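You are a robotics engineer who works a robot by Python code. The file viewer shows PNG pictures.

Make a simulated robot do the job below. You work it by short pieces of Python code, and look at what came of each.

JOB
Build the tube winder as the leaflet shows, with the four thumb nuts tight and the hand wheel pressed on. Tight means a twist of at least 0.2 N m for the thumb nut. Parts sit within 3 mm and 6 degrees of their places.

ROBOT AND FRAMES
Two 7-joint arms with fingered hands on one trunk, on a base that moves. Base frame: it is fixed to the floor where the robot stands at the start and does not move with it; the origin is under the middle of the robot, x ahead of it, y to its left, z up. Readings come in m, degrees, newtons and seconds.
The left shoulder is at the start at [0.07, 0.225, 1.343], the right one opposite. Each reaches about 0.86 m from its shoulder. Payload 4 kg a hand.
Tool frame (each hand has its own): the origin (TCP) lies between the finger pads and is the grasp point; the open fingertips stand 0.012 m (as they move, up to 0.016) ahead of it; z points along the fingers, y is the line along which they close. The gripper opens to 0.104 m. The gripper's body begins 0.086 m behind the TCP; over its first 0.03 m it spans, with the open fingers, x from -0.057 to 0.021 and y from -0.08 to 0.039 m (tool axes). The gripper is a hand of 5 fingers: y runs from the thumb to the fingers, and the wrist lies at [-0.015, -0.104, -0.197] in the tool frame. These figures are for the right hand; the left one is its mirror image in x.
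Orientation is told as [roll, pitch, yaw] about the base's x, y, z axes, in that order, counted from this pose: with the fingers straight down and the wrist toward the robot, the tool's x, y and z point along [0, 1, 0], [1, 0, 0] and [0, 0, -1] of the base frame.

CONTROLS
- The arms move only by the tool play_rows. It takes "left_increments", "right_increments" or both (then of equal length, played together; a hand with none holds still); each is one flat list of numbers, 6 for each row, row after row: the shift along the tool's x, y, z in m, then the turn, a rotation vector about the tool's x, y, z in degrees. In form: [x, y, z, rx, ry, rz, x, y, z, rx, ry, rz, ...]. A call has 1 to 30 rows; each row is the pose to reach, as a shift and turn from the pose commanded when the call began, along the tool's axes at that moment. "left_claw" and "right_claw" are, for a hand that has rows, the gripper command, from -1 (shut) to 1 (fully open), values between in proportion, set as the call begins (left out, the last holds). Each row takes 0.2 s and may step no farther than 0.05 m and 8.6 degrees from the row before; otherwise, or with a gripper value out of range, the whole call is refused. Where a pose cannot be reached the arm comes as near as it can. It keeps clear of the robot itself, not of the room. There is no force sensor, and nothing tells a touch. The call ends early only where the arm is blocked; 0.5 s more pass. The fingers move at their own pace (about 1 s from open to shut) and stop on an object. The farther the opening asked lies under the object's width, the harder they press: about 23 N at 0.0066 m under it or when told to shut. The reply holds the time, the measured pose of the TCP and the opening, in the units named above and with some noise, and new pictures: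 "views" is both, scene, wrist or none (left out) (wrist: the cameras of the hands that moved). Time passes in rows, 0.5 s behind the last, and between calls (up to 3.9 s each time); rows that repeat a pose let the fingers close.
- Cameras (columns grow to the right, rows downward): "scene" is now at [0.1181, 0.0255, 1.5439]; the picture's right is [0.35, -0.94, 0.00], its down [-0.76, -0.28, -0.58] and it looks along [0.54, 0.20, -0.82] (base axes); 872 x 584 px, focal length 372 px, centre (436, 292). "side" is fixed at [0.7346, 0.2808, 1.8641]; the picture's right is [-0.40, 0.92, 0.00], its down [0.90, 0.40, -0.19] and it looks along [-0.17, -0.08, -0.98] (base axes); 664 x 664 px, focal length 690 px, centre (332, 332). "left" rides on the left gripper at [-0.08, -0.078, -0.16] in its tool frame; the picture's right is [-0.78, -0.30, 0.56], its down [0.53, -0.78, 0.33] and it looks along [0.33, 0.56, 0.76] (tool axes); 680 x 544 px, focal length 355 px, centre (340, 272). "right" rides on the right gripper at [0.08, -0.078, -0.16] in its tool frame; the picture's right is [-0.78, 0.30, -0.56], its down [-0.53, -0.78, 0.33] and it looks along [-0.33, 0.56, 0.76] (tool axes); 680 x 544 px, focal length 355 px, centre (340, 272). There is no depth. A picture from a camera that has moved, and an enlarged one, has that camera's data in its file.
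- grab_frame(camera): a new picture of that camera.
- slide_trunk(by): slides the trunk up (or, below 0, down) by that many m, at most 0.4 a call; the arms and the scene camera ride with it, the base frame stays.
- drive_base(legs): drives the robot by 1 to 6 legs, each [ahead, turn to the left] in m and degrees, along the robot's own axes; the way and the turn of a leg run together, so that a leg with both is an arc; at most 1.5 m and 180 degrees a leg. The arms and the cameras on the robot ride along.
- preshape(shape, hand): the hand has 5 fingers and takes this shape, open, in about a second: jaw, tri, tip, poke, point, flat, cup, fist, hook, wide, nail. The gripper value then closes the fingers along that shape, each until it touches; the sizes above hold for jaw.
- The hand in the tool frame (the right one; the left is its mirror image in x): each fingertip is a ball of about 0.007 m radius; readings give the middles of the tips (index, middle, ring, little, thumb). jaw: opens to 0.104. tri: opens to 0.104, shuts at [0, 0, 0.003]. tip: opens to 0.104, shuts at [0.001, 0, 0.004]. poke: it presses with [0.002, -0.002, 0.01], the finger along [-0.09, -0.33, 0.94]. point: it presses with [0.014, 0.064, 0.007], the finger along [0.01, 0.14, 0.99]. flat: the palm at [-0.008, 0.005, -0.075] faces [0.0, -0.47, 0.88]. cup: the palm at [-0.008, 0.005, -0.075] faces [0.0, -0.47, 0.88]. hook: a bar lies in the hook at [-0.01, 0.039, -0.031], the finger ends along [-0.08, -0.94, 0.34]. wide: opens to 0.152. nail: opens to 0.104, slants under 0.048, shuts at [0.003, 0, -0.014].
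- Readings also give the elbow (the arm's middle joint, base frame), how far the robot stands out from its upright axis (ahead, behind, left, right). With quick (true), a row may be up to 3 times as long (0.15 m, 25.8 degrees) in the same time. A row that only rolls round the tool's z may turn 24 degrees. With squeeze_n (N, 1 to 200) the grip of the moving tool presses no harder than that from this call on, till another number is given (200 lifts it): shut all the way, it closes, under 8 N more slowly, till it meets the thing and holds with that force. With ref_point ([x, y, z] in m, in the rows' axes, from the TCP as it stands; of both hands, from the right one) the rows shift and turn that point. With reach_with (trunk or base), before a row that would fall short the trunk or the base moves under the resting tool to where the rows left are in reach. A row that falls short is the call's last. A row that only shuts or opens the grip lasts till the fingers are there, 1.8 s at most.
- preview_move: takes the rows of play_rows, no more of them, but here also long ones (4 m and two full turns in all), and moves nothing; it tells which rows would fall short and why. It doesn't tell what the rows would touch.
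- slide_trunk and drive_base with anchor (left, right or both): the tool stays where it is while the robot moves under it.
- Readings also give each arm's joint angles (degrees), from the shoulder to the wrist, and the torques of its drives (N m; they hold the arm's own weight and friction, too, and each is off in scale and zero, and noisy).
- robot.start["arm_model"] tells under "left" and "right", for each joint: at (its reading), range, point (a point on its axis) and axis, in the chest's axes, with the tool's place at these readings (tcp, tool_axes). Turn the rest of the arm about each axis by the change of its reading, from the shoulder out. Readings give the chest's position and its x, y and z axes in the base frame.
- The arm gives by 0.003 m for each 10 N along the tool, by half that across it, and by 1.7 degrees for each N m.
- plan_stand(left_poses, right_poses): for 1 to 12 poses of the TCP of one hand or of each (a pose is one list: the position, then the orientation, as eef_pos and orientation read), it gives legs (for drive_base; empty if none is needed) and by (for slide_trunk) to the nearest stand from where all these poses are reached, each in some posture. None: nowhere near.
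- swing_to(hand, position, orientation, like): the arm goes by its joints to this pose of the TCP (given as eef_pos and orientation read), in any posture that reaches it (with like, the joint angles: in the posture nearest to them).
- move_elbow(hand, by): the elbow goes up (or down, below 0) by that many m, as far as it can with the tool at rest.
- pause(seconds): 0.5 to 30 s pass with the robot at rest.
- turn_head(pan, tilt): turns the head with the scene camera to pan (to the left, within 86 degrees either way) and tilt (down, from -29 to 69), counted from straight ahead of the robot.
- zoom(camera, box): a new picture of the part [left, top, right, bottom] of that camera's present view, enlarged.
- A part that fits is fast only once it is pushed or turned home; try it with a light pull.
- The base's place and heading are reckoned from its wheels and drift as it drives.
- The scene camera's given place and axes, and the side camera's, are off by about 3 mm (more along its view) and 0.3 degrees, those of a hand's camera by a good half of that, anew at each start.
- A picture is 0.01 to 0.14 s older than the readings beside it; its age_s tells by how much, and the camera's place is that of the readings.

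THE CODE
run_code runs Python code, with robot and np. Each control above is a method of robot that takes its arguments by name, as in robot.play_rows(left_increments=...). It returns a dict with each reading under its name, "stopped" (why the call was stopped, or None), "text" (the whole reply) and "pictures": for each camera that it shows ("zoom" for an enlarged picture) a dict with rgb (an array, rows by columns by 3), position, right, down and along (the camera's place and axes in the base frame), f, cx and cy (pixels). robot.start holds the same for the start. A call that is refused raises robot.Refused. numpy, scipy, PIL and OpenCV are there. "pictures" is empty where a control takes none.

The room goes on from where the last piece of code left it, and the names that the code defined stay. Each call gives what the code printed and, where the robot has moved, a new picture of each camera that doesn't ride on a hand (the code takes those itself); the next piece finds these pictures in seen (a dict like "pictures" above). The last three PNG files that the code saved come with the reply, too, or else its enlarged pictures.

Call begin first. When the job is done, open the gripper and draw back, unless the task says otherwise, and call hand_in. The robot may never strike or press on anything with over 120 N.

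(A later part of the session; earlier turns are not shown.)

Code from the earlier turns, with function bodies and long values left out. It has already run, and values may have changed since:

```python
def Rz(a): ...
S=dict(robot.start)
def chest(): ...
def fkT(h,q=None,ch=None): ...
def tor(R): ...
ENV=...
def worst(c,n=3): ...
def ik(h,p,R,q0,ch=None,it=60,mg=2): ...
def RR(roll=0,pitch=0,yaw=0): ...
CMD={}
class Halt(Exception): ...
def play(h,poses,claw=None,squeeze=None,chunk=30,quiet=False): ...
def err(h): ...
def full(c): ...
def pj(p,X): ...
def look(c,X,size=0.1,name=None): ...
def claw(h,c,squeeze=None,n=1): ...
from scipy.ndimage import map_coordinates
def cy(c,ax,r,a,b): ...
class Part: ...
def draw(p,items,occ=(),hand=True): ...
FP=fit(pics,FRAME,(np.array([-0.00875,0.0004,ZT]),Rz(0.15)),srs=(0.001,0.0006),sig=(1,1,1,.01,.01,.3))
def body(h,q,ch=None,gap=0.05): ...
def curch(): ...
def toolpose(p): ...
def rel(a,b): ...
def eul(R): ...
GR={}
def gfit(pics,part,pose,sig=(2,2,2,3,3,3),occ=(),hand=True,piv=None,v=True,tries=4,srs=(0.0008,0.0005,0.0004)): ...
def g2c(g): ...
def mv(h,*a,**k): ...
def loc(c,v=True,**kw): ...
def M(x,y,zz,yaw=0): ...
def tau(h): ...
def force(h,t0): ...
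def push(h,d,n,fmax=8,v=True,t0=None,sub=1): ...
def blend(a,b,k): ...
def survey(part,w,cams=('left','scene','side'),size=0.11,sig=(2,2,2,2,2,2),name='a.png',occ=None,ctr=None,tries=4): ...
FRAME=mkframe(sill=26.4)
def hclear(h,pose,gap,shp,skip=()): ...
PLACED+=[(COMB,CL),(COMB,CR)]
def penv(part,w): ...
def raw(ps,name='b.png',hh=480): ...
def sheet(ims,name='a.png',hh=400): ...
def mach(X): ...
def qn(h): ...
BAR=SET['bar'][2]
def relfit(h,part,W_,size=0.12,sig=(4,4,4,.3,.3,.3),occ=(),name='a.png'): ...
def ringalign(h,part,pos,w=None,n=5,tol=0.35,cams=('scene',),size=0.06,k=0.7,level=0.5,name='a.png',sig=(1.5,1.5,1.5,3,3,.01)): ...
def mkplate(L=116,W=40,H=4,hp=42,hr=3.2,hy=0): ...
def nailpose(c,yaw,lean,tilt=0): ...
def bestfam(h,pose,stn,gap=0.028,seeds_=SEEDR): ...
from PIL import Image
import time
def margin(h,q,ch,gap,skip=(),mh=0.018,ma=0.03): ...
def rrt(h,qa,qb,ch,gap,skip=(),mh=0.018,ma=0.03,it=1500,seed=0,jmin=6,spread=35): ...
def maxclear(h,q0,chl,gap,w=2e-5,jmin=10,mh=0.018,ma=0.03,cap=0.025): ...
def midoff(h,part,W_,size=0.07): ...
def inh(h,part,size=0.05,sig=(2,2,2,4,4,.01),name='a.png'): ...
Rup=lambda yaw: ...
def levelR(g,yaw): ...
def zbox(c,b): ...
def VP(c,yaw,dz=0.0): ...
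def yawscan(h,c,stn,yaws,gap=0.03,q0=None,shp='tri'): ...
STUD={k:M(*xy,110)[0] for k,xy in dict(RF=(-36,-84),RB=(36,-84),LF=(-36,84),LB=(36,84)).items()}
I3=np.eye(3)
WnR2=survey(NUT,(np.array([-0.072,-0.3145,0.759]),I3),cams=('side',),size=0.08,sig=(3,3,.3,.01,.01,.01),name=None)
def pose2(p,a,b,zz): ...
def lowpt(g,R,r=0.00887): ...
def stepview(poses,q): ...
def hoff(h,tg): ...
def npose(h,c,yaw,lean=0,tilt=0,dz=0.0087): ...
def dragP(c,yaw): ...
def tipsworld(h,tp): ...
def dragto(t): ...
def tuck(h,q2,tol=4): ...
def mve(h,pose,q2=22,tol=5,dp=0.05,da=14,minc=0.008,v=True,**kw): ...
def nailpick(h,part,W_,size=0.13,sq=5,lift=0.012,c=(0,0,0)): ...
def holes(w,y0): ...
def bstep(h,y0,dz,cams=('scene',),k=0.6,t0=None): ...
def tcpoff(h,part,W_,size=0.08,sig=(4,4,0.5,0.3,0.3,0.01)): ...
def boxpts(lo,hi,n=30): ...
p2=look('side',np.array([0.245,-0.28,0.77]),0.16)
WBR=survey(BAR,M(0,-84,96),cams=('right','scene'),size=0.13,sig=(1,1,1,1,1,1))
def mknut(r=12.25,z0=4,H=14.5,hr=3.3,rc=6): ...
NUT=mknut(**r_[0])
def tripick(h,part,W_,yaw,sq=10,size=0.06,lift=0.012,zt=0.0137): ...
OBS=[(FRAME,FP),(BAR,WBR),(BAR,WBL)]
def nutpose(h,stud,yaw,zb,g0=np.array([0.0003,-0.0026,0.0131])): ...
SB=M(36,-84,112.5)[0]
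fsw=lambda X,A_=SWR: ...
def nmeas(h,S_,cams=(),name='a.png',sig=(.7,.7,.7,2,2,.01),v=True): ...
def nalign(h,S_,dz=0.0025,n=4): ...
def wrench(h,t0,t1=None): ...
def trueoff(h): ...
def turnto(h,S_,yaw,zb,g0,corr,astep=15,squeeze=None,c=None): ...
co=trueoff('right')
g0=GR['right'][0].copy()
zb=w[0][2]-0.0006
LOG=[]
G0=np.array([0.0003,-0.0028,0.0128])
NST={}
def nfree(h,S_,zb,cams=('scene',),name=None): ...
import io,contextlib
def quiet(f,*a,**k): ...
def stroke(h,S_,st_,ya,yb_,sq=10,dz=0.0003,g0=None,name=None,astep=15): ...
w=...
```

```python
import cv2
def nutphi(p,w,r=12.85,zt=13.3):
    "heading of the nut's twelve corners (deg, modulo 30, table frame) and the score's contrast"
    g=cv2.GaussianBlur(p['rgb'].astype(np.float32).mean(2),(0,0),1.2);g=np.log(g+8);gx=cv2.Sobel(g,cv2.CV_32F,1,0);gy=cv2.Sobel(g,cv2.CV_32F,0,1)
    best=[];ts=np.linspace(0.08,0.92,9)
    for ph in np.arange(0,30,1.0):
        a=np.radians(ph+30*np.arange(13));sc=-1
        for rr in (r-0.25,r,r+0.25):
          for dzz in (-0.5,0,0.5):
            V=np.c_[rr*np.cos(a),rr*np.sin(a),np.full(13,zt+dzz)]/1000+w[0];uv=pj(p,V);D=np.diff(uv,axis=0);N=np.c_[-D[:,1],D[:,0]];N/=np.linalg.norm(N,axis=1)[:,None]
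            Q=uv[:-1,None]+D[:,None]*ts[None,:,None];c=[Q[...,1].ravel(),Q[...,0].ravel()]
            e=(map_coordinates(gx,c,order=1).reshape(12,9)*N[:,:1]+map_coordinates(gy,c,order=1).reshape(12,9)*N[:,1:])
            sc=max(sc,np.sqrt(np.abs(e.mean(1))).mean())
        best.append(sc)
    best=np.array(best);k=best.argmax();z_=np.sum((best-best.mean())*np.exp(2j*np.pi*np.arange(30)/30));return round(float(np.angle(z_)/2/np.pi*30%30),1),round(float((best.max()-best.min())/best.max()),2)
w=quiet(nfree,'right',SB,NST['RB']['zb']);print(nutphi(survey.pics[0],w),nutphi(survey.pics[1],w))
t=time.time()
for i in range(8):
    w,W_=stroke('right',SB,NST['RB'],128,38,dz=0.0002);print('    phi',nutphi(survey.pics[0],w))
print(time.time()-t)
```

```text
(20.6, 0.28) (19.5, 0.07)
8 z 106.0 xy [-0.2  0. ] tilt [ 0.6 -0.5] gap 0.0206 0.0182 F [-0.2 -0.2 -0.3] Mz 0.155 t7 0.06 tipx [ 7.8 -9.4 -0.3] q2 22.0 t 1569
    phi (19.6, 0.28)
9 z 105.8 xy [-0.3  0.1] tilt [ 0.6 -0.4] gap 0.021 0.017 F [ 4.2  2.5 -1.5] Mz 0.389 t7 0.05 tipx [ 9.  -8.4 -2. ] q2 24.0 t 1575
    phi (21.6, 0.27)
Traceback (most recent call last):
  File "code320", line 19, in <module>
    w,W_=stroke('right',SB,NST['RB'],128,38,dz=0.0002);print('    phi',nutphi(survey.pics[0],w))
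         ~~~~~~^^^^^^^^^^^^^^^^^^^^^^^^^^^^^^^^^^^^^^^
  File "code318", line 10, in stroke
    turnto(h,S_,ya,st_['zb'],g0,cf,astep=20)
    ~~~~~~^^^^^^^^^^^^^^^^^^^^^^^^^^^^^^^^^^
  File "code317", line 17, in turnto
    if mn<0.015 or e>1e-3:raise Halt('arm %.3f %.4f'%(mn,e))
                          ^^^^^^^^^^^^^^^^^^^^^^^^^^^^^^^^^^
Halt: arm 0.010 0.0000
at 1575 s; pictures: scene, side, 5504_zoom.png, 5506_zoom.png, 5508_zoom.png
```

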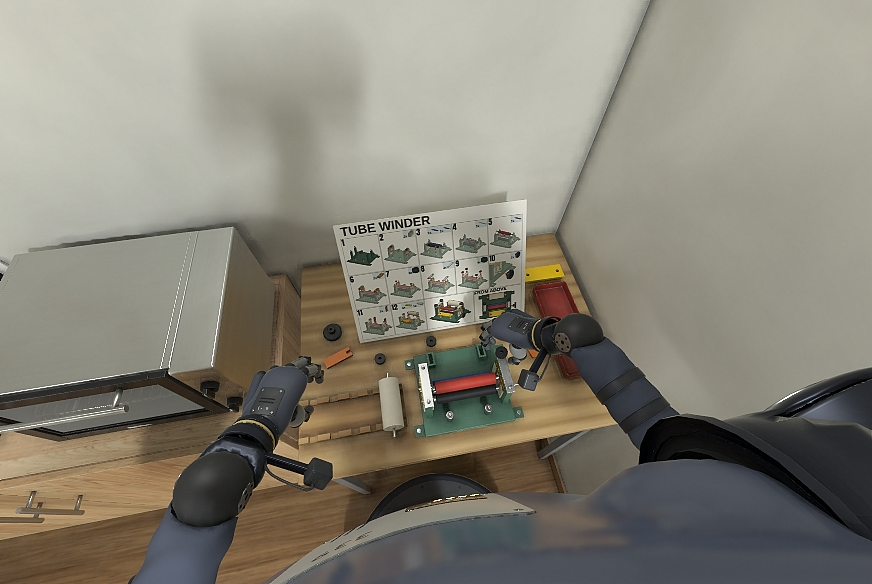

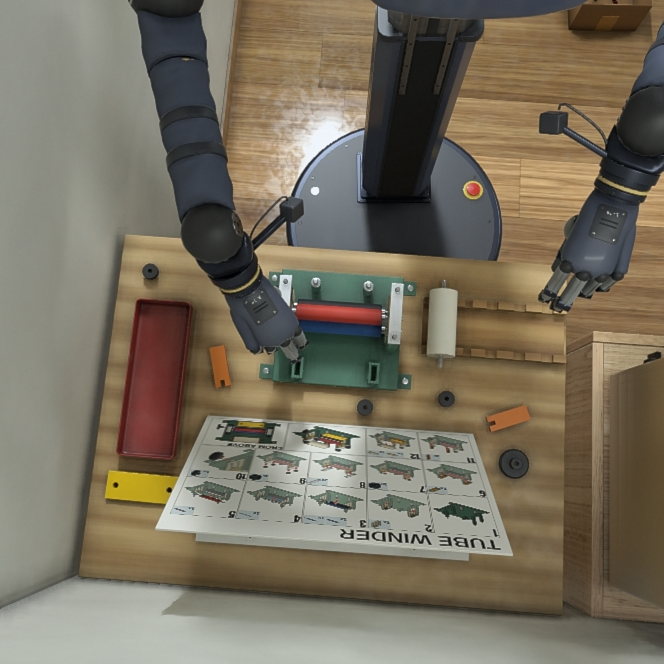

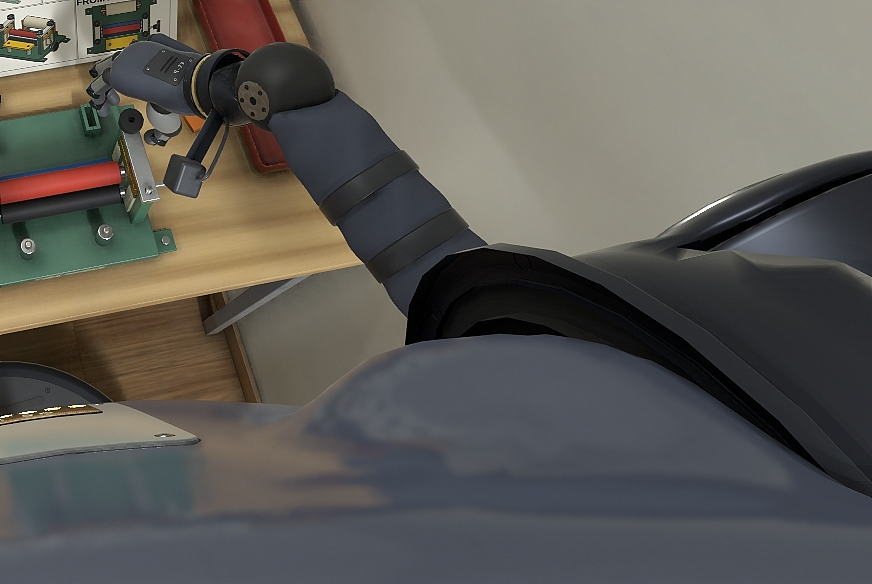

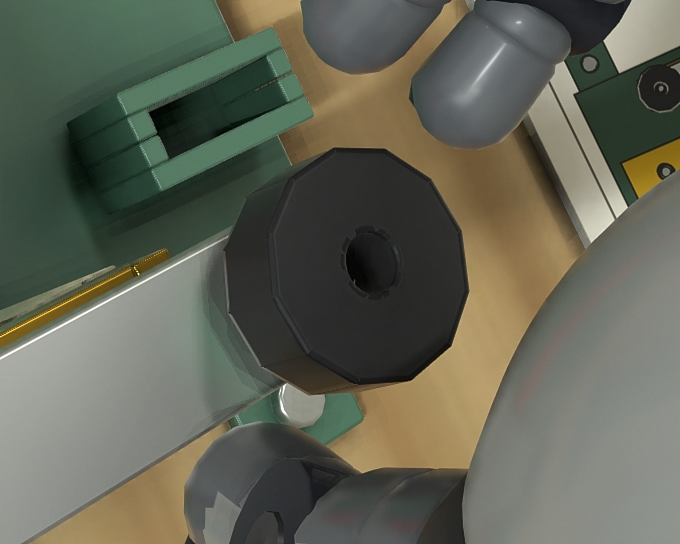

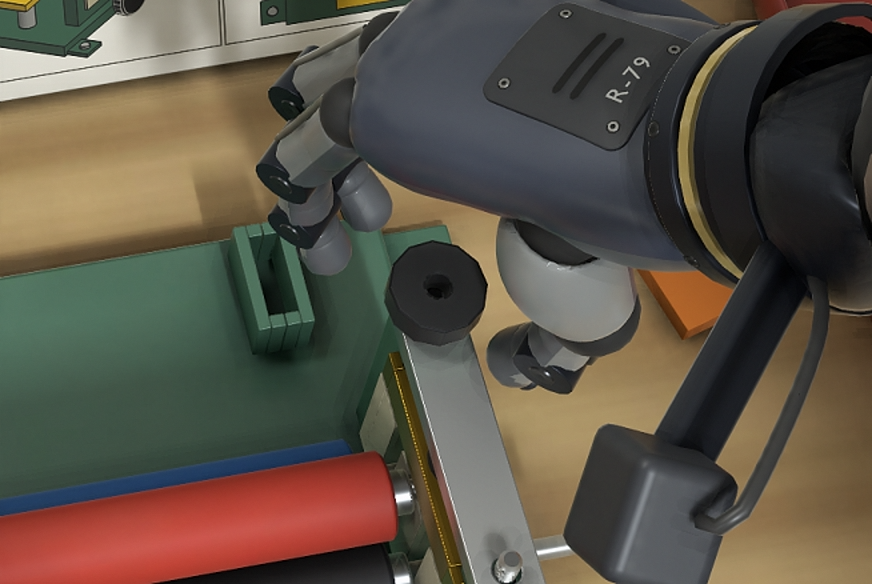

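```python
def run(h,S_,st_,ya,yb_,n,sq=10,q2=(14,17.5),dz=0.0002,stop=True,zstop=None):
    for i in range(n):
        if qn(h)[1]>q2[1]:tuck(h,q2[0],2)
        w,W_=stroke(h,S_,st_,ya,yb_,sq=sq,dz=dz);ph,c=nutphi(survey.pics[0],w);p0=st_.get('phi');st_['phi']=ph;st_['w']=w
        if p0 is not None:
            miss=((ph-p0)+(ya-yb_)+15)%30-15;print('    phi',ph,c,'short by (mod 30)',round(miss,1),'moved (mod 30)',round((p0-ph+15)%30-15,1))
            if stop and abs(miss)>6:break
        if zstop and mach(w[0])[2]<zstop:break
    sheet([draw(p,[(NUT,w)]) for p in survey.pics],'a.png')
NST['RB']['phi']=21.6
t=time.time();run('right',SB,NST['RB'],132,35,8);print(time.time()-t)
```

```text
10 z 105.3 xy [-0.1 -0. ] tilt [ 0.6 -0.4] gap 0.0171 0.0146 F [ 4.8  0.9 -1.8] Mz 0.271 t7 0.11 tipx [ 9.  -8.7  1. ] q2 18.0 t 1582
    phi 14.8 0.27 short by (mod 30) 0.2 moved (mod 30) 6.8
11 z 104.9 xy [-0.1 -0. ] tilt [ 0.3 -0.1] gap 0.0194 0.0167 F [-2.3 -0.9 -1.4] Mz -0.109 t7 0.05 tipx [ 7.6 -8.6 -1.6] q2 20.0 t 1589
    phi 10.4 0.26 short by (mod 30) 2.6 moved (mod 30) 4.4
12 z 104.7 xy [-0.  0.] tilt [ 0.6 -0.3] gap 0.0175 0.0152 F [ 2.4 -2.6 -2.7] Mz 0.321 t7 0.19 tipx [ 7.9 -9.1  0.6] q2 18.0 t 1598
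    phi 5.7 0.25 short by (mod 30) 2.3 moved (mod 30) 4.7
13 z 104.6 xy [-0.1  0. ] tilt [ 0.4 -0.2] gap 0.0211 0.0183 F [-1.8 -2.3 -1.5] Mz -0.153 t7 0.26 tipx [ 7.9 -9.1  0.3] q2 20.0 t 1605
    phi 4.7 0.27 short by (mod 30) 6.0 moved (mod 30) 1.0
14 z 104.3 xy [-0.1  0. ] tilt [ 0.6 -0.4] gap 0.0169 0.0158 F [ 0.4 -2.4 -1.1] Mz 0.232 t7 0.2 tipx [ 7.7 -8.1 -0.6] q2 19.0 t 1613
    phi 0.6 0.28 short by (mod 30) 2.9 moved (mod 30) 4.1
15 z 103.9 xy [-0.  0.] tilt [ 0.7 -0.2] gap 0.0203 0.0197 F [-1.1 -3.4 -0.9] Mz -0.034 t7 0.21 tipx [ 8.1 -8.8 -0.7] q2 17.0 t 1620
    phi 4.8 0.24 short by (mod 30) 11.2 moved (mod 30) -4.2
186.98963379859924
at 1620 s; pictures: scene, side, a.png
```

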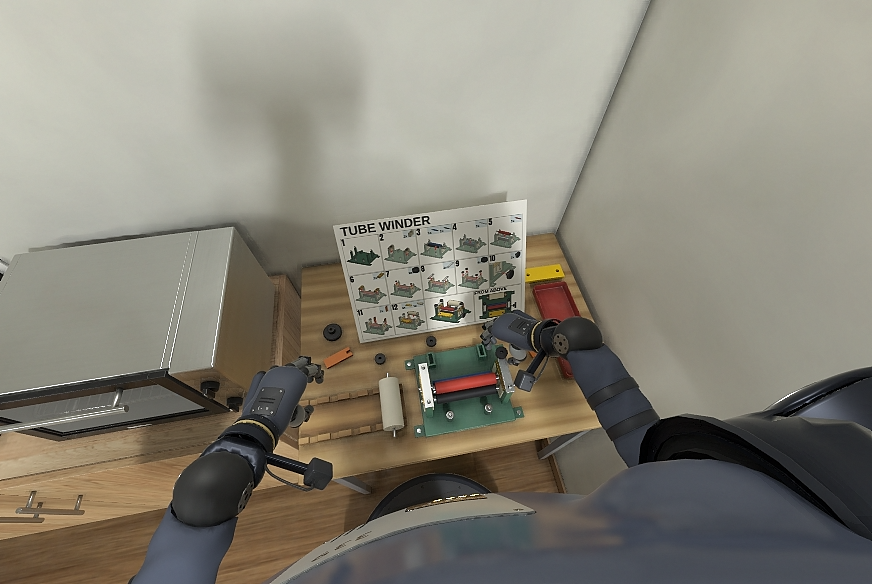

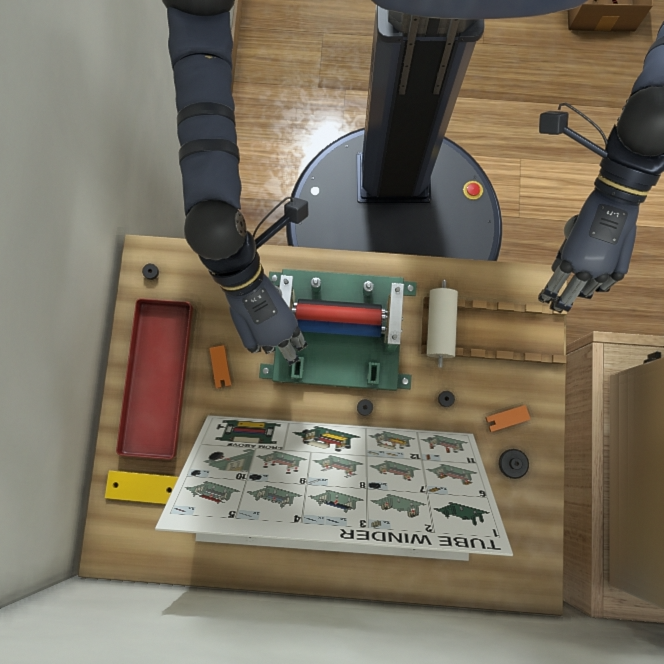

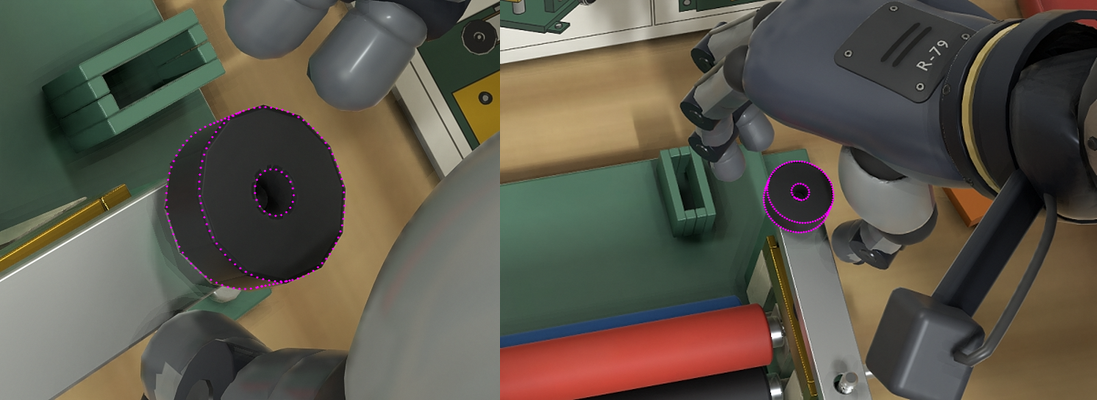

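```python
t=time.time();run('right',SB,NST['RB'],132,35,7,dz=0.00025,stop=False);print(time.time()-t)
```

```text
16 z 103.8 xy [-0.1 -0. ] tilt [ 0.5 -0.2] gap 0.0215 0.0201 F [ 0.8 -4.3 -1. ] Mz 0.184 t7 0.35 tipx [ 7.8 -9.4 -2.8] q2 19.0 t 1627
    phi 20.4 0.27 short by (mod 30) -7.4 moved (mod 30) 14.4
17 z 103.9 xy [-0.1  0.1] tilt [ 0.8 -0.5] gap 0.0208 0.0173 F [ 8.3 -9.4 -0.1] Mz 0.656 t7 0.6 tipx [ 7.4 -9.8 -4.6] q2 17.0 t 1635
    phi 26.7 0.27 short by (mod 30) 13.3 moved (mod 30) -6.3
18 z 103.9 xy [-0.2  0.1] tilt [ 0.7 -0.4] gap 0.0232 0.0166 F [ 6.6 -9.6  0.4] Mz 0.388 t7 0.52 tipx [ 9.5 -8.5 -9. ] q2 19.0 t 1641
    phi 26.6 0.28 short by (mod 30) 6.9 moved (mod 30) 0.1
19 z 104.0 xy [-0.1  0.1] tilt [ 0.9 -0.6] gap 0.0223 0.0151 F [ 7.7 -9.5 -0.5] Mz 0.697 t7 0.48 tipx [ 8.5 -9.  -8.6] q2 18.0 t 1649
    phi 25.9 0.25 short by (mod 30) 6.3 moved (mod 30) 0.7
20 z 103.7 xy [-0.1 -0. ] tilt [ 0.6 -0.2] gap 0.0217 0.0114 F [ 7.6 -8.1 -0.1] Mz 0.437 t7 0.42 tipx [ 9.6 -8.8 -7.8] q2 19.0 t 1656
    phi 21.0 0.26 short by (mod 30) 2.1 moved (mod 30) 4.9
21 z 103.7 xy [-0.1 -0.1] tilt [ 0.3 -0. ] gap 0.021 0.0147 F [ 9.4 -8.1 -1.5] Mz 0.655 t7 0.54 tipx [  8.3  -9.  -10. ] q2 19.0 t 1663
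    phi 13.6 0.26 short by (mod 30) -0.4 moved (mod 30) 7.4
22 z 103.6 xy [-0.1 -0.1] tilt [ 0.1 -0.1] gap 0.0229 0.0106 F [  8.6 -11.2  -0.3] Mz 0.747 t7 0.51 tipx [ 8.9 -9.2 -8.2] q2 17.0 t 1670
    phi 12.8 0.24 short by (mod 30) 6.2 moved (mod 30) 0.8
202.69449186325073
at 1670 s; pictures: scene, side, a.png
```

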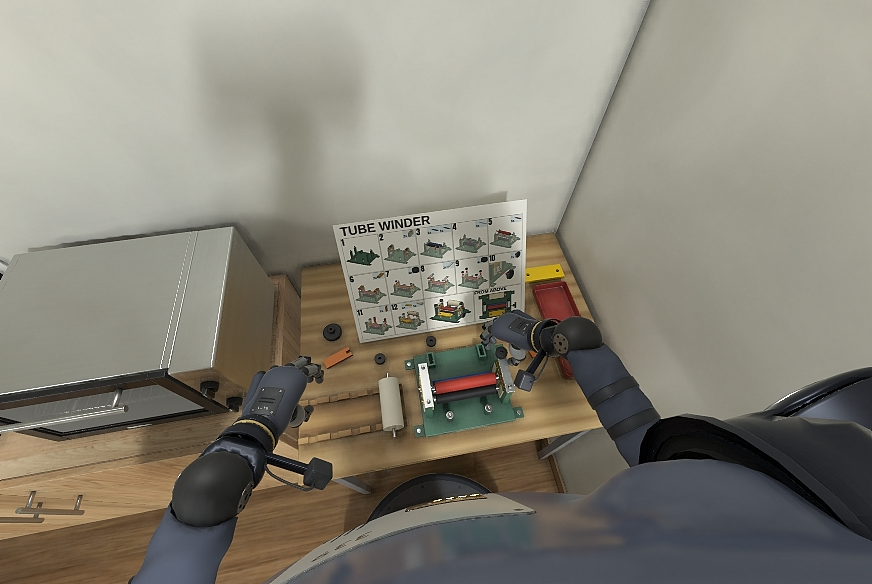

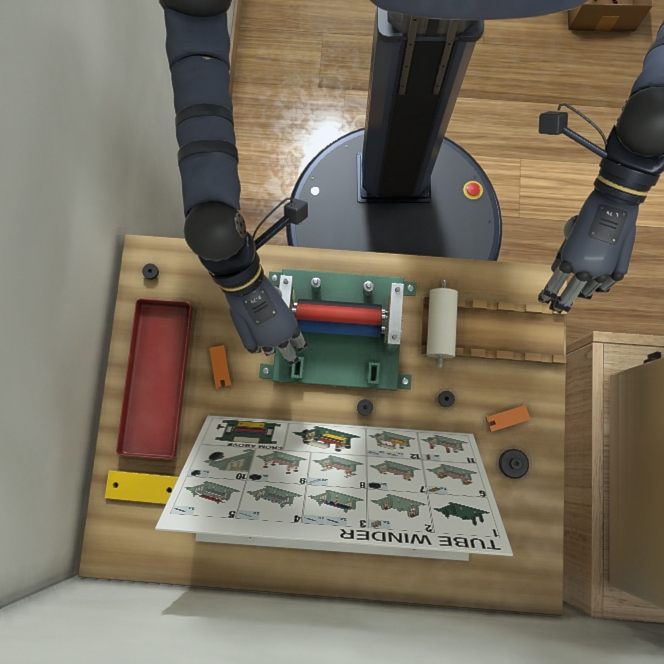

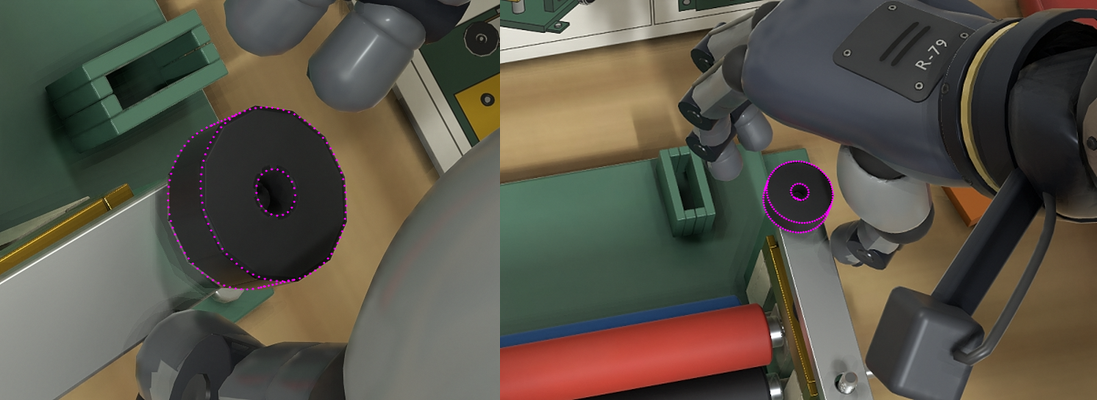

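```python
WNRB=NST['RB']['w'];mv('right',d=[0,0,0.035],step=0.01,free=False,check=False)
w=survey(BAR,WBR,cams=('right','scene','side'),size=0.13,sig=(1,1,1.5,1,1.5,1),occ=[(FRAME,FP),(NUT,WNRB)]);print(holes(w,-84),eul(w[1]))
print(BAR.X[:,2].max())
raw([look('right',M(-36,-84,100)[0],0.05),look('scene',M(-36,-84,100)[0],0.03),look('scene',M(-36,84,100)[0],0.03)],'b.png',hh=480)
```

```text
right [ 0.0314 -0.0831  0.9096] [ 0.  0. 35.] err [ 0.4 -0.9 -0.4] [0.08 0.06 0.04] gap 0.0404 q [-18  18   0 113  33 -60 -26] [(0.028, 'postR', 'hand19'), (0.04, 'BarR', 'hand19')]
gfit [ -7.8 -83.8 853.5] [ 0.77  0.69 -0.56] scores [0.81, 0.81, 0.81, 0.81] final 0.8
[[0.5, 0.1, 95.9], [0.3, -0.9, 95.0]] [ 0.77  0.69 -0.56]
0.007471
at 1671 s; pictures: scene, side, a.png
```

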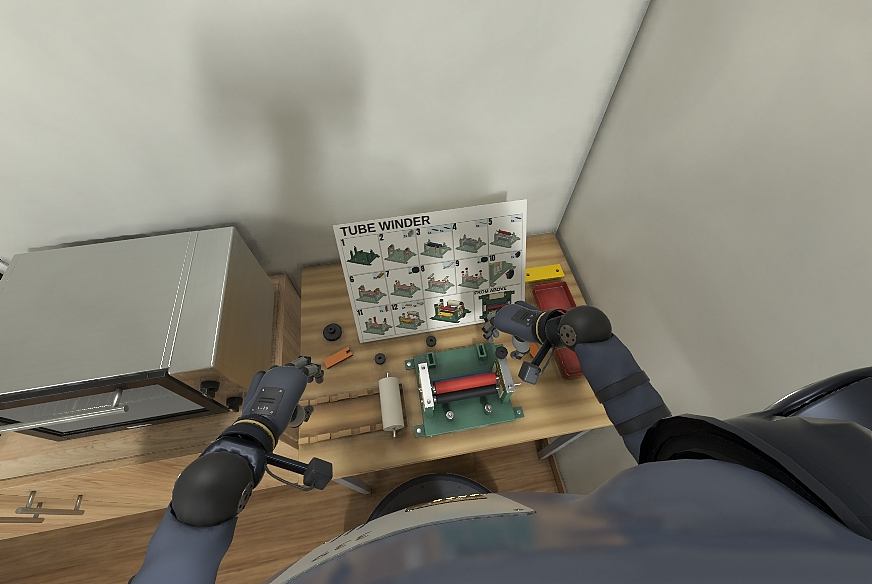

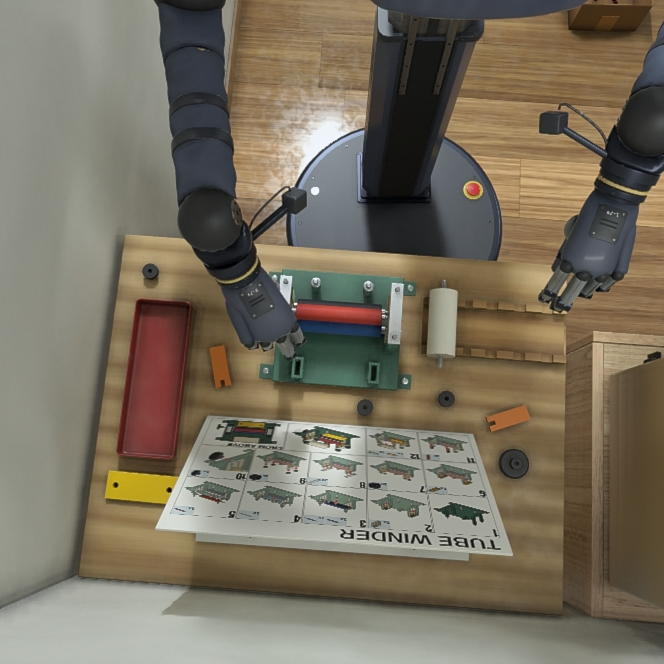

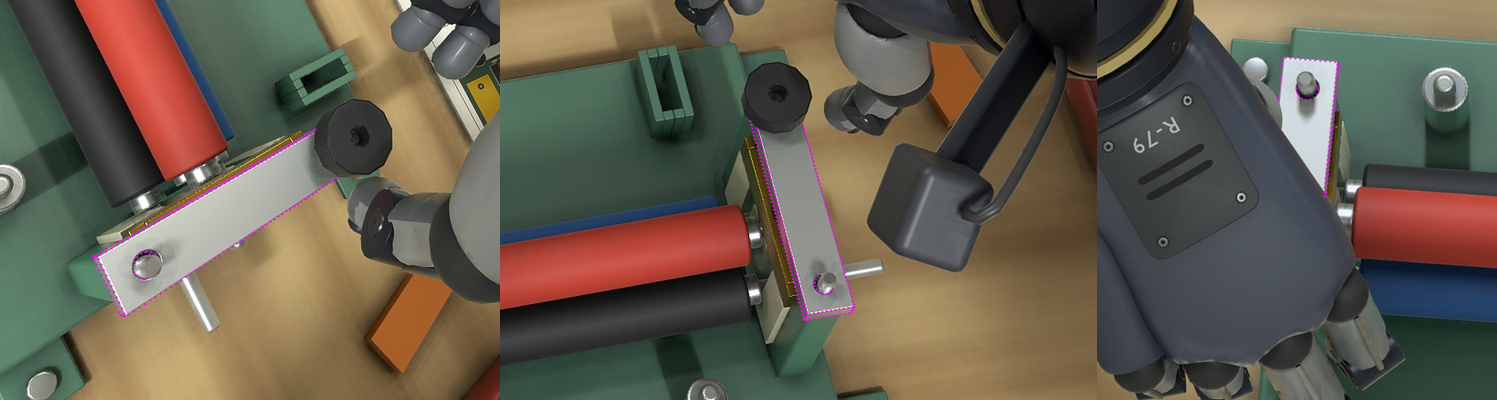

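```python
PLACED.append((NUT,WNRB));ENV['NutRB']=penv(NUT,WNRB);OBS.append((NUT,WNRB))
WnR2=survey(NUT,WnR2,cams=('scene','side'),size=0.05,sig=(3,3,.3,.01,.01,.01));WnR2=(np.array([*WnR2[0][:2],0.7588]),I3);fn=ENV.pop('nutR2')
for yaw in (-75,-60,-45,-30,-15):
    P_=(WnR2[0]+[0,0,0.0135],RR(0,0,yaw));print(yaw,worst(hclear('right',P_,0.04,'tri',('table','other')),3),bestfam('right',P_,curch()))
ENV['nutR2']=fn
```

```text
gfit [ -68.5 -314.7  759. ] [0. 0. 0.] scores [0.8, 0.8, 0.79, 0.79] final 0.79
-75 [(0.0049, 'rwall', 29), (0.0264, 'tray', 26), (0.1139, 'postR', 3)] (65, [-25, 22, -1, 89, -20, -65, 100], (0.061, 'torso', 'up3'))
-60 [(0.0077, 'rwall', 29), (0.0185, 'tray', 24), (0.1039, 'postR', 3)] (65, [-29, 21, 2, 91, -21, -52, 86], (0.059, 'torso', 'up3'))
-45 [(0.0054, 'rwall', 13), (0.012, 'tray', 24), (0.1014, 'postR', 3)] (65, [-32, 20, 7, 91, -16, -40, 69], (0.057, 'torso', 'up3'))
-30 [(0.0025, 'rwall', 13), (0.0087, 'tray', 24), (0.1117, 'postR', 3)] (65, [-33, 17, 13, 89, -1, -29, 39], (0.051, 'torso', 'up3'))
-15 [(0.0025, 'rwall', 13), (0.0047, 'tray', 31), (0.1327, 'postR', 3)] (53, [-32, 16, 19, 87, 28, -25, -3], (0.038, 'rwall', 'fore6'))
at 1671 s; pictures: a.png
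```

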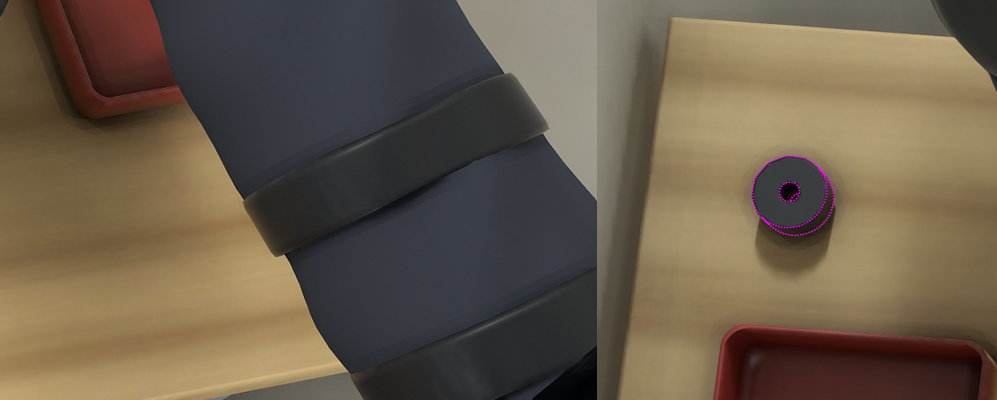

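```python
def tripick(h,part,W_,yaw,sq=10,size=0.06,lift=0.012,zt=0.0137,oy=0.0028):
    R=RR(0,0,yaw);o=-R@[0,-oy,0]
    mv(h,W_[0]+o+[0,0,0.03],R,step=0.012,minc=0.003,v=False)
    d=tcpoff(h,part,W_,size=size)-o
    mv(h,d=[-d[0],-d[1],zt+0.005-d[2]],step=0.006,free=False,check=False,v=False)
    d=tcpoff(h,part,W_,size=size)-o
    ok=push(h,[-d[0]*0.7,-d[1]*0.7,zt-0.002-d[2]],4,fmax=3.5,v=False);d=tcpoff(h,part,W_,size=size)
    e=err(h)[0][2];mv(h,d=[0,0,np.clip((e-0.8)/1000,0,0.003)],free=False,check=False,v=False)
    print('gap',claw(h,-1,squeeze=sq,n=4),np.array(S[h+'_fingertips'])[[0,1,4]].tolist(),err(h)[0])
    tp=relfit(h,part,W_,size=size,sig=(4,4,.5,.01,.01,.01),name=None);GR[h]=rel(tp,W_)
    mv(h,d=[0,0,lift],free=False,check=False,v=False,step=0.004)
    return inh(h,part,size=size,sig=(1.5,1.5,1.5,4,4,.01))
claw('right',g2c(0.038),n=2)
mve('right',(np.array([-0.03,-0.20,0.91]),RR(0,0,-10)),q2=19,tol=5,dp=0.1,da=16)
mve('right',(np.array([-0.065,-0.285,0.84]),RR(0,0,-60)),q2=21,tol=5,dp=0.1,da=16)
fn=ENV.pop('nutR2');R_=RR(0,0,-60)
mv('right',WnR2[0]+R_@[0,-0.008,0]+[0,0,0.04],R_,step=0.012)
d=tcpoff('right',NUT,WnR2,size=0.06)
loc('scene',v=False);raw([look('scene',np.array([-0.05,-0.36,0.83]),0.16),look('side',np.array([-0.05,-0.36,0.83]),0.16)],'b.png',hh=520)
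```

```text
right [-0.03   -0.1999  0.91  ] [ -0.   0. -10.] q [-36.  18.   9. 122.   7. -52.  21.] (0.051, 'torso', 'up3') [(0.101, 'NutRB', 26), (0.1011, 'postR', 26)] err [-0.2 -0.  -0.9]
right [-0.065  -0.2849  0.84  ] [  0.   0. -60.] q [-33.  18.   6. 107. -19. -63.  79.] (0.051, 'torso', 'up3') [(0.0379, 'rwall', 29), (0.0519, 'tray', 26)] err [ 0.4  0.2 -0.5]
right [-0.0724 -0.3077  0.7987] [  0.   0. -60.] err [ 1.   0.7 -0.6] [ 0.05 -0.09  0.04] gap 0.0385 q [-32  18   6  98 -20 -55  81] [(0.015, 'rwall', 'hand29'), (0.027, 'tray', 'hand26')]
gfit [ -67.  -314.   758.6] [ 0.04 -0.05 -0.  ] scores [0.73, 0.73, 0.73, 0.73, 0.73, 0.73] final 0.72
true-cmd [-1.7 -0.1 -1. ]
tcp-part [-5.6  6.9 38.9] [ 0.9  0.6 -0.5]
at 1686 s; pictures: scene, side, a.png, b.png
```

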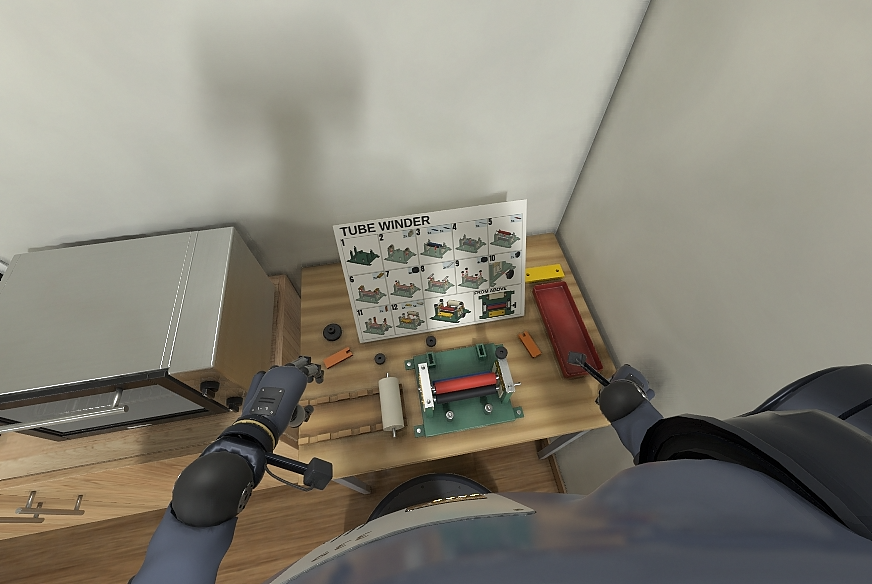

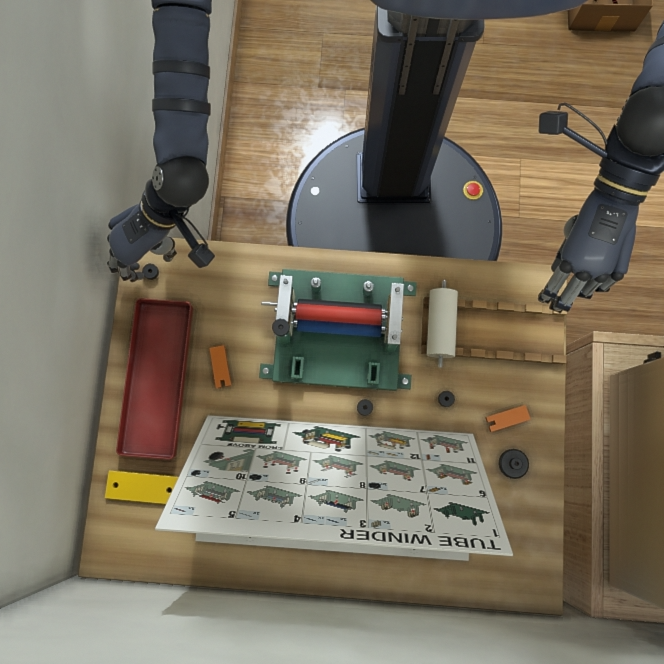

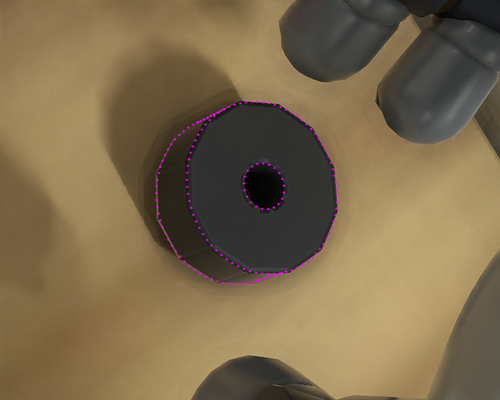

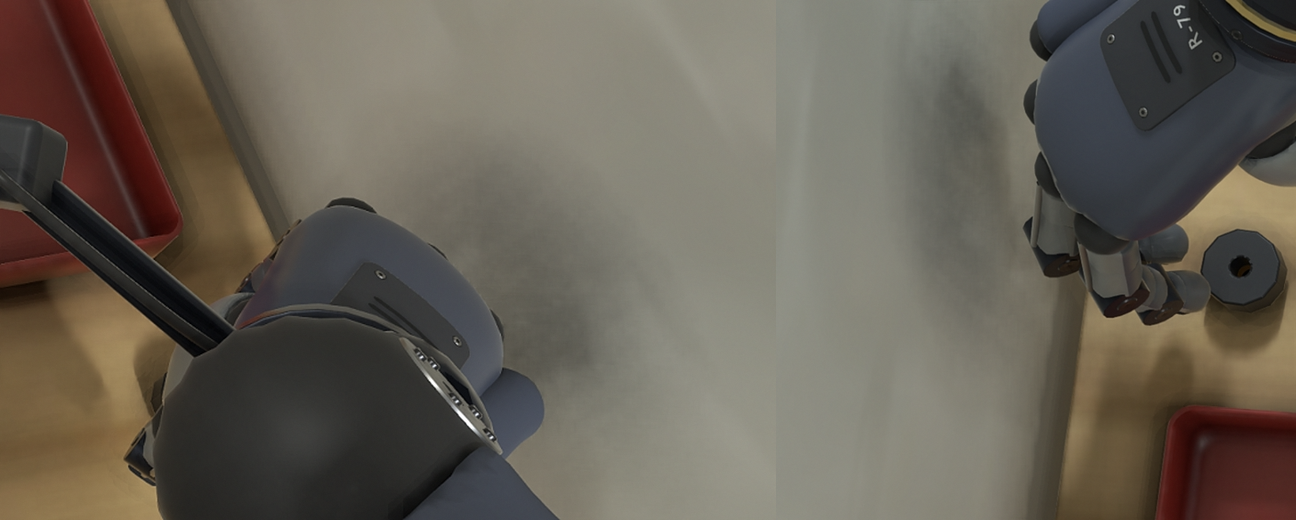

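```python
w=tripick('right',NUT,WnR2,-60,oy=-0.001)
mv('right',d=[0,0.02,0.05],step=0.012,minc=0.003);w=inh('right',NUT,size=0.06)
```

```text
gfit [ -67.3 -314.1  758.6] [0.03 0.02 0.  ] scores [0.73, 0.73, 0.73, 0.73, 0.73, 0.73] final 0.73
true-cmd [-1.8 -0.6 -1.3]
tcp-part [-2.1  0.3 28.7] [ 1.3  1.  -0. ]
gfit [ -67.8 -314.3  758.8] [ 0.06 -0.01  0.  ] scores [0.75, 0.75, 0.75, 0.75, 0.75, 0.75] final 0.75
true-cmd [-1.4 -0.5 -0.2]
tcp-part [-0.2  1.  19.8] [-0.5 -0.9 -0.2]
gfit [ -66.7 -315.   758.8] [-0.   -0.02  0.  ] scores [0.74, 0.74, 0.74, 0.74, 0.73, 0.73] final 0.73
true-cmd [-1.5 -0.2  1.4]
tcp-part [-0.5  1.2 13.3] [ 1.2 -0.9  1.5]
gap 0.017 [[0.0089, 0.0142, 0.0039], [-0.0082, 0.0135, 0.0045], [-0.0003, -0.0204, 0.003]] [ 1.5 -0.9  1.2]
gfit [ -68.  -310.8  758.7] [ 0. -0.  0.] scores [0.7, 0.7, 0.69, 0.69, 0.68, 0.68] final 0.69
true-cmd [ 0.1 -4.5  1.3]
gfit [ -67.5 -309.4  769.6] [ 0.68  1.27 -0.  ] scores [0.7, 0.7, 0.69, 0.69, 0.69] final 0.7
inh [ 0.6 -2.5 13.3] axis [ 0.014  0.021 -1.   ] moved [ 0.   0.8 -0.5] [ 1.1 -0.7 -0. ] gap 0.017
right [-0.0676 -0.2934  0.8333] [  0.  -0. -60.] err [-1.  -0.9 -0.3] [-0.08 -0.04  0.03] gap 0.017 q [-33  18   6 106 -18 -62  79] [(0.032, 'rwall', 'hand13'), (0.051, 'tray', 'hand26')]
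gfit [ -68.9 -290.9  820.4] [ 0.83  1.43 -0.06] scores [0.7, 0.7, 0.7, 0.7, 0.69] final 0.71
inh [ 0.7 -2.6 13.1] axis [ 0.015  0.024 -1.   ] moved [ 0.1 -0.1 -0.2] [ 0.1 -0.   0. ] gap 0.017
at 1694 s; pictures: scene, side, a.png
```

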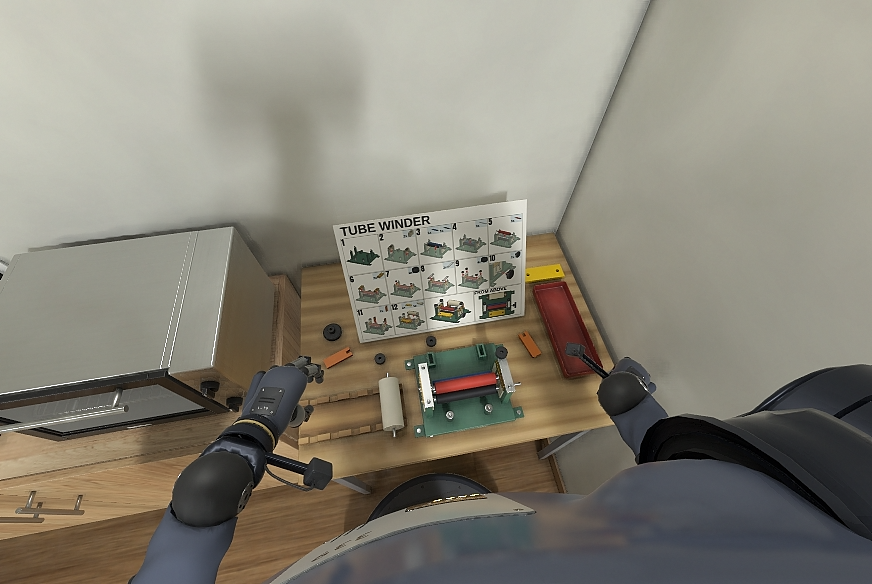

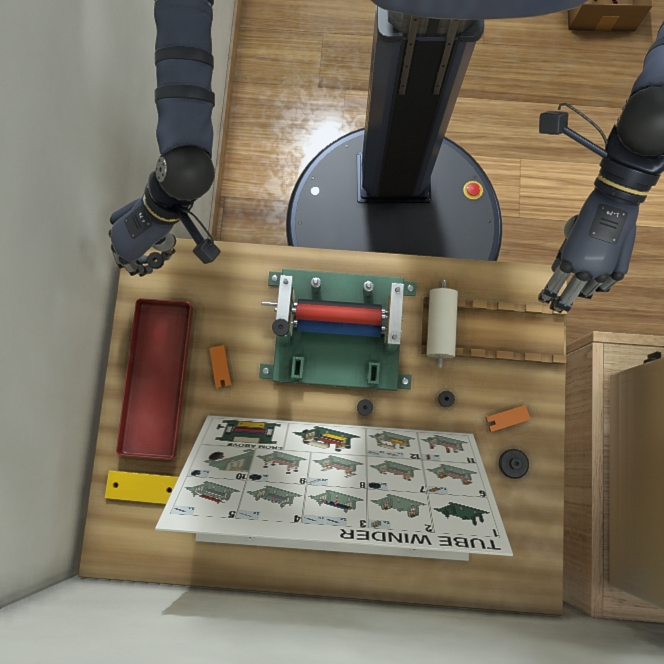

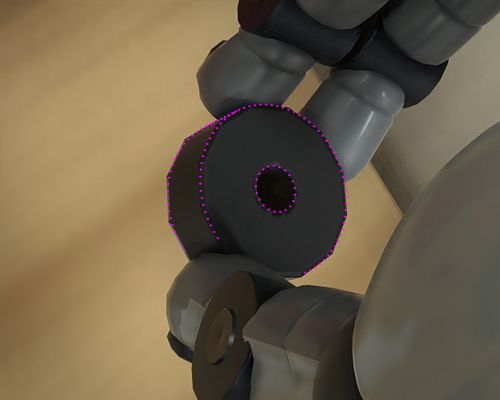

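```python
pn=look('side',np.array([-0.03,-0.27,0.77]),0.16);p2n=look('side',np.array([0.245,-0.28,0.77]),0.16)
old=[p for p in [p2]][0]
a=np.clip(128+2*(p2n['rgb'].astype(int)-old['rgb']),0,255).astype(np.uint8)
Image.fromarray(np.hstack([pn['rgb'],a])).save('b.png')
```

```text
at 1694 s; pictures: b.png
```

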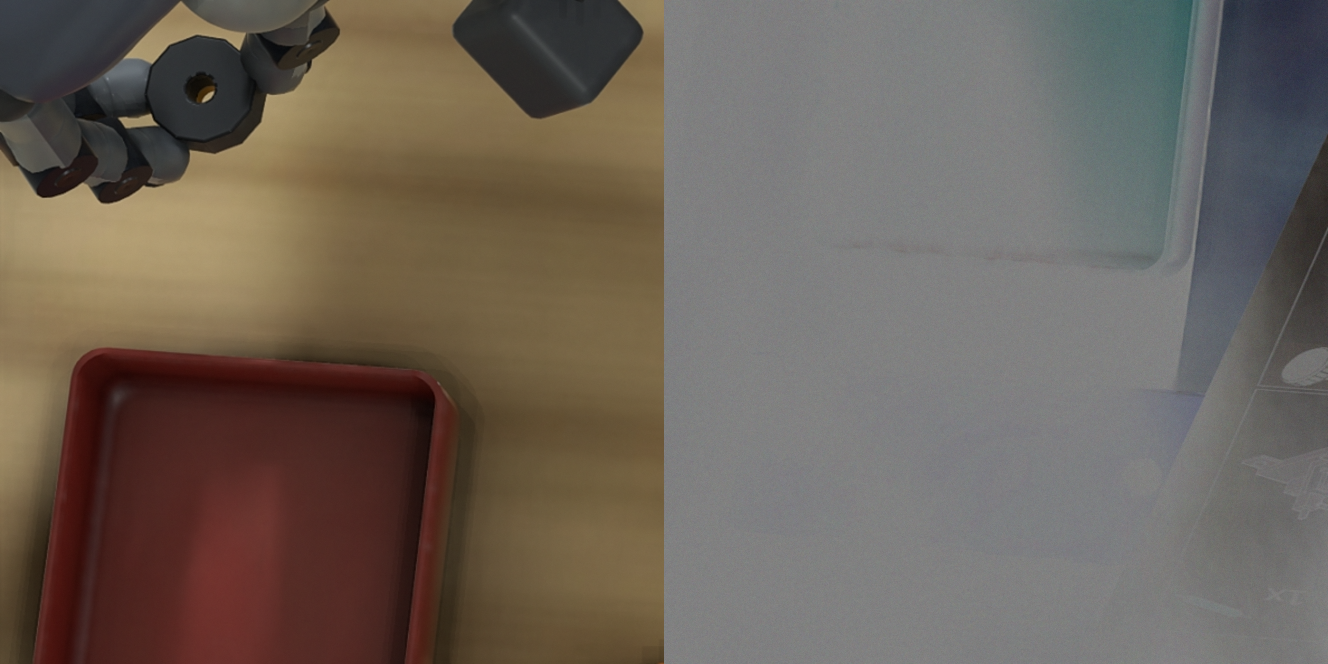

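```python
mve('right',(np.array([-0.05,-0.20,0.90]),RR(0,0,0)),q2=19,tol=5,dp=0.1,da=16)
mve('right',(np.array([-0.05,-0.13,0.91]),RR(0,0,70)),q2=23,tol=5,dp=0.1,da=15)
g=GR['right'];P_=nutpose('right',STUD['RF'],130,130,g[0]);mve('right',P_,q2=31,tol=4,dp=0.1,da=15)
SF=M(-36,-84,112.5)[0]
def nutseat(h,S_):
    w=quiet(nalign,h,S_);w=nmeas(h,S_);t0=tau(h)
    for i in range(8):
        d=(S_-w[0])[:2]*0.4;push(h,[d[0],d[1],-0.0016],1,fmax=99,v=False);F=force(h,t0);z0=w[0][2];w=quiet(nmeas,h,S_);print(((w[0]-S_)*1000).round(2),np.degrees(np.cross([0,0,1],w[1][:,2]))[:2].round(1),'F',np.round(F,1),err(h)[0])
        if F[2]>3.5 or (w[0][2]-S_[2]<-0.004 and z0-w[0][2]<0.0006):break
    return w
w=nutseat('right',SF)
```

```text
right [-0.05   -0.1999  0.9   ] [-0. -0.  0.] q [-41.  22.  10. 121.  16. -44.  12.] (0.065, 'torso', 'up3') [(0.0938, 'postR', 26), (0.0971, 'BarR', 26)] err [ 0.3 -0.3  0.2]
right [-0.0499 -0.1301  0.91  ] [ 0.  0. 70.] q [-25.  22.  11. 113.  60. -76. -70.] (0.065, 'torso', 'up3') [(0.0322, 'postR', 26), (0.0427, 'BarR', 26)] err [ 0.7 -0.6 -0.3]
right [-0.0454 -0.0812  0.9011] [  0.   0. 130.] q [   0.   33.  -20.  100.   67.  -96. -102.] (0.038, 'rwall', 'up6') [(0.0189, 'postR', 26), (0.031, 'BarR', 26)] err [-0.4 -0.5 -0.2]
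gfit [-44.6 -83.4 872.9] [   0.39    0.23 -169.92] scores [0.68, 0.68, 0.68] final 0.67
  nut off [-0.39  0.25  2.4 ] tilt [-0.3 -0.3] inhand [ 0.7 -2.7 12.5] err [-0.4  0.6  0.3]
[-0.53  0.3   2.17] [-0.6 -0.1] F [-2.3 -1.5  2.9] [-0.6  0.6  1.5]
[ 0.11 -0.02  2.04] [-2.   2.2] F [-4.6 -2.4  7.3] [-0.7  2.1  2.5]
at 1722 s; pictures: scene, side, a.png
```

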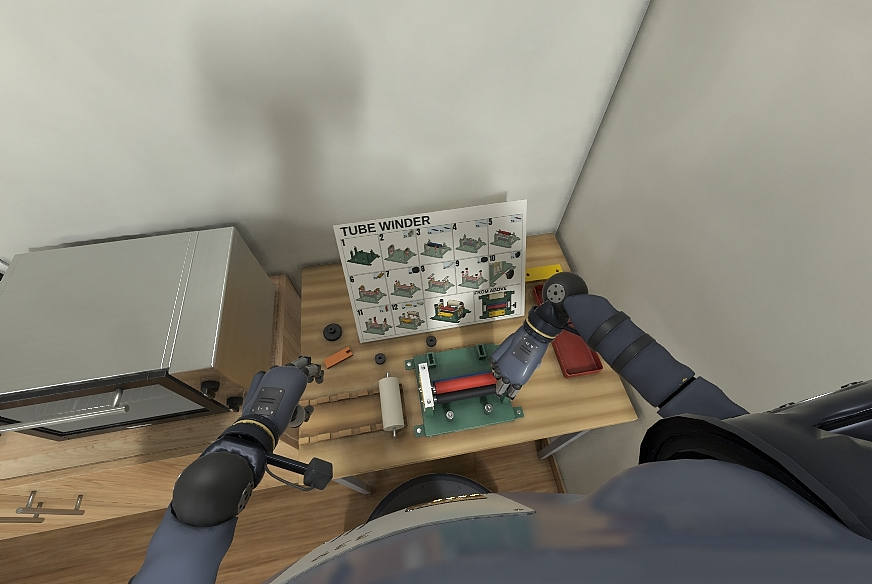

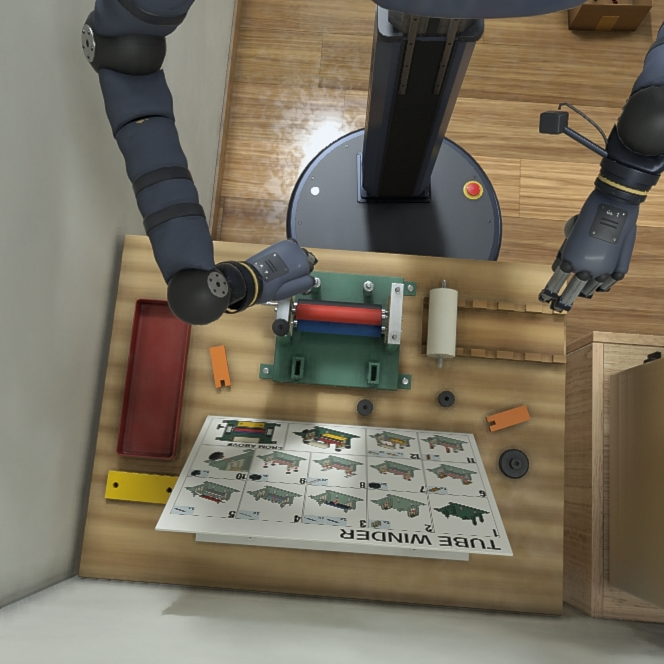

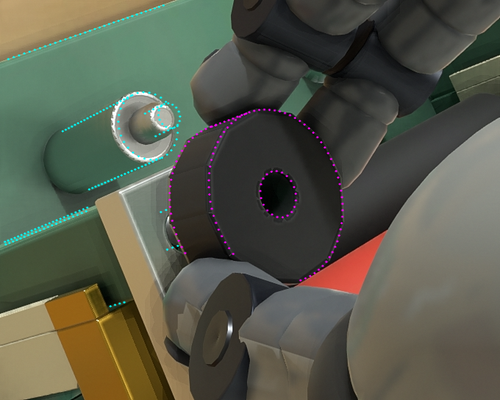

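```python
mv('right',d=[0,0,0.026],step=0.008,free=False,check=False)
w=nmeas('right',SF,name=None)
def mkstud(r=2.9,H=11,rt=2.0,ch=1.0):return Part([cy([0,0,0],2,r,-H,-ch),cy([0,0,0],2,rt,-ch-0.01,0)],[],ds=0.0005)
STUDP=mkstud();ps=[look(c,SF+[0,0,-0.002],0.022) for c in('right','scene')]
ws=gfit(ps,STUDP,(SF+[0,0,0.002],I3),sig=(1,1,1.5,.01,.01,.01),occ=[(NUT,w)]);print(mach(ws[0]))
sheet([draw(p,[(STUDP,ws)]) for p in ps]+[ps[0]['rgb']],'a.png',hh=480)
```

```text
right [-0.0428 -0.0829  0.9075] [ -2.3  -2.9 130.1] err [-1.5 -0.4  0.9] [-0.06  0.27  0.05] gap 0.0151 q [  -1   33  -17   99   71  -97 -105] [(0.026, 'postR', 'hand19'), (0.036, 'rwall', 'up6')]
gfit [-44.6 -83.8 894.7] [   0.08    0.66 -169.89] scores [0.74, 0.73, 0.73] final 0.74
  nut off [-0.33 -0.21 24.15] tilt [ 0.  -0.7] inhand [ 0.9 -3.6 12.5] err [-1.5 -0.4  0.9]
gfit [-44.5 -83.8 871.3] [0. 0. 0.] scores [0.62, 0.62, 0.62, 0.62] final 0.61
[-36.2 -84.2 113.2]
at 1724 s; pictures: scene, side, a.png
```

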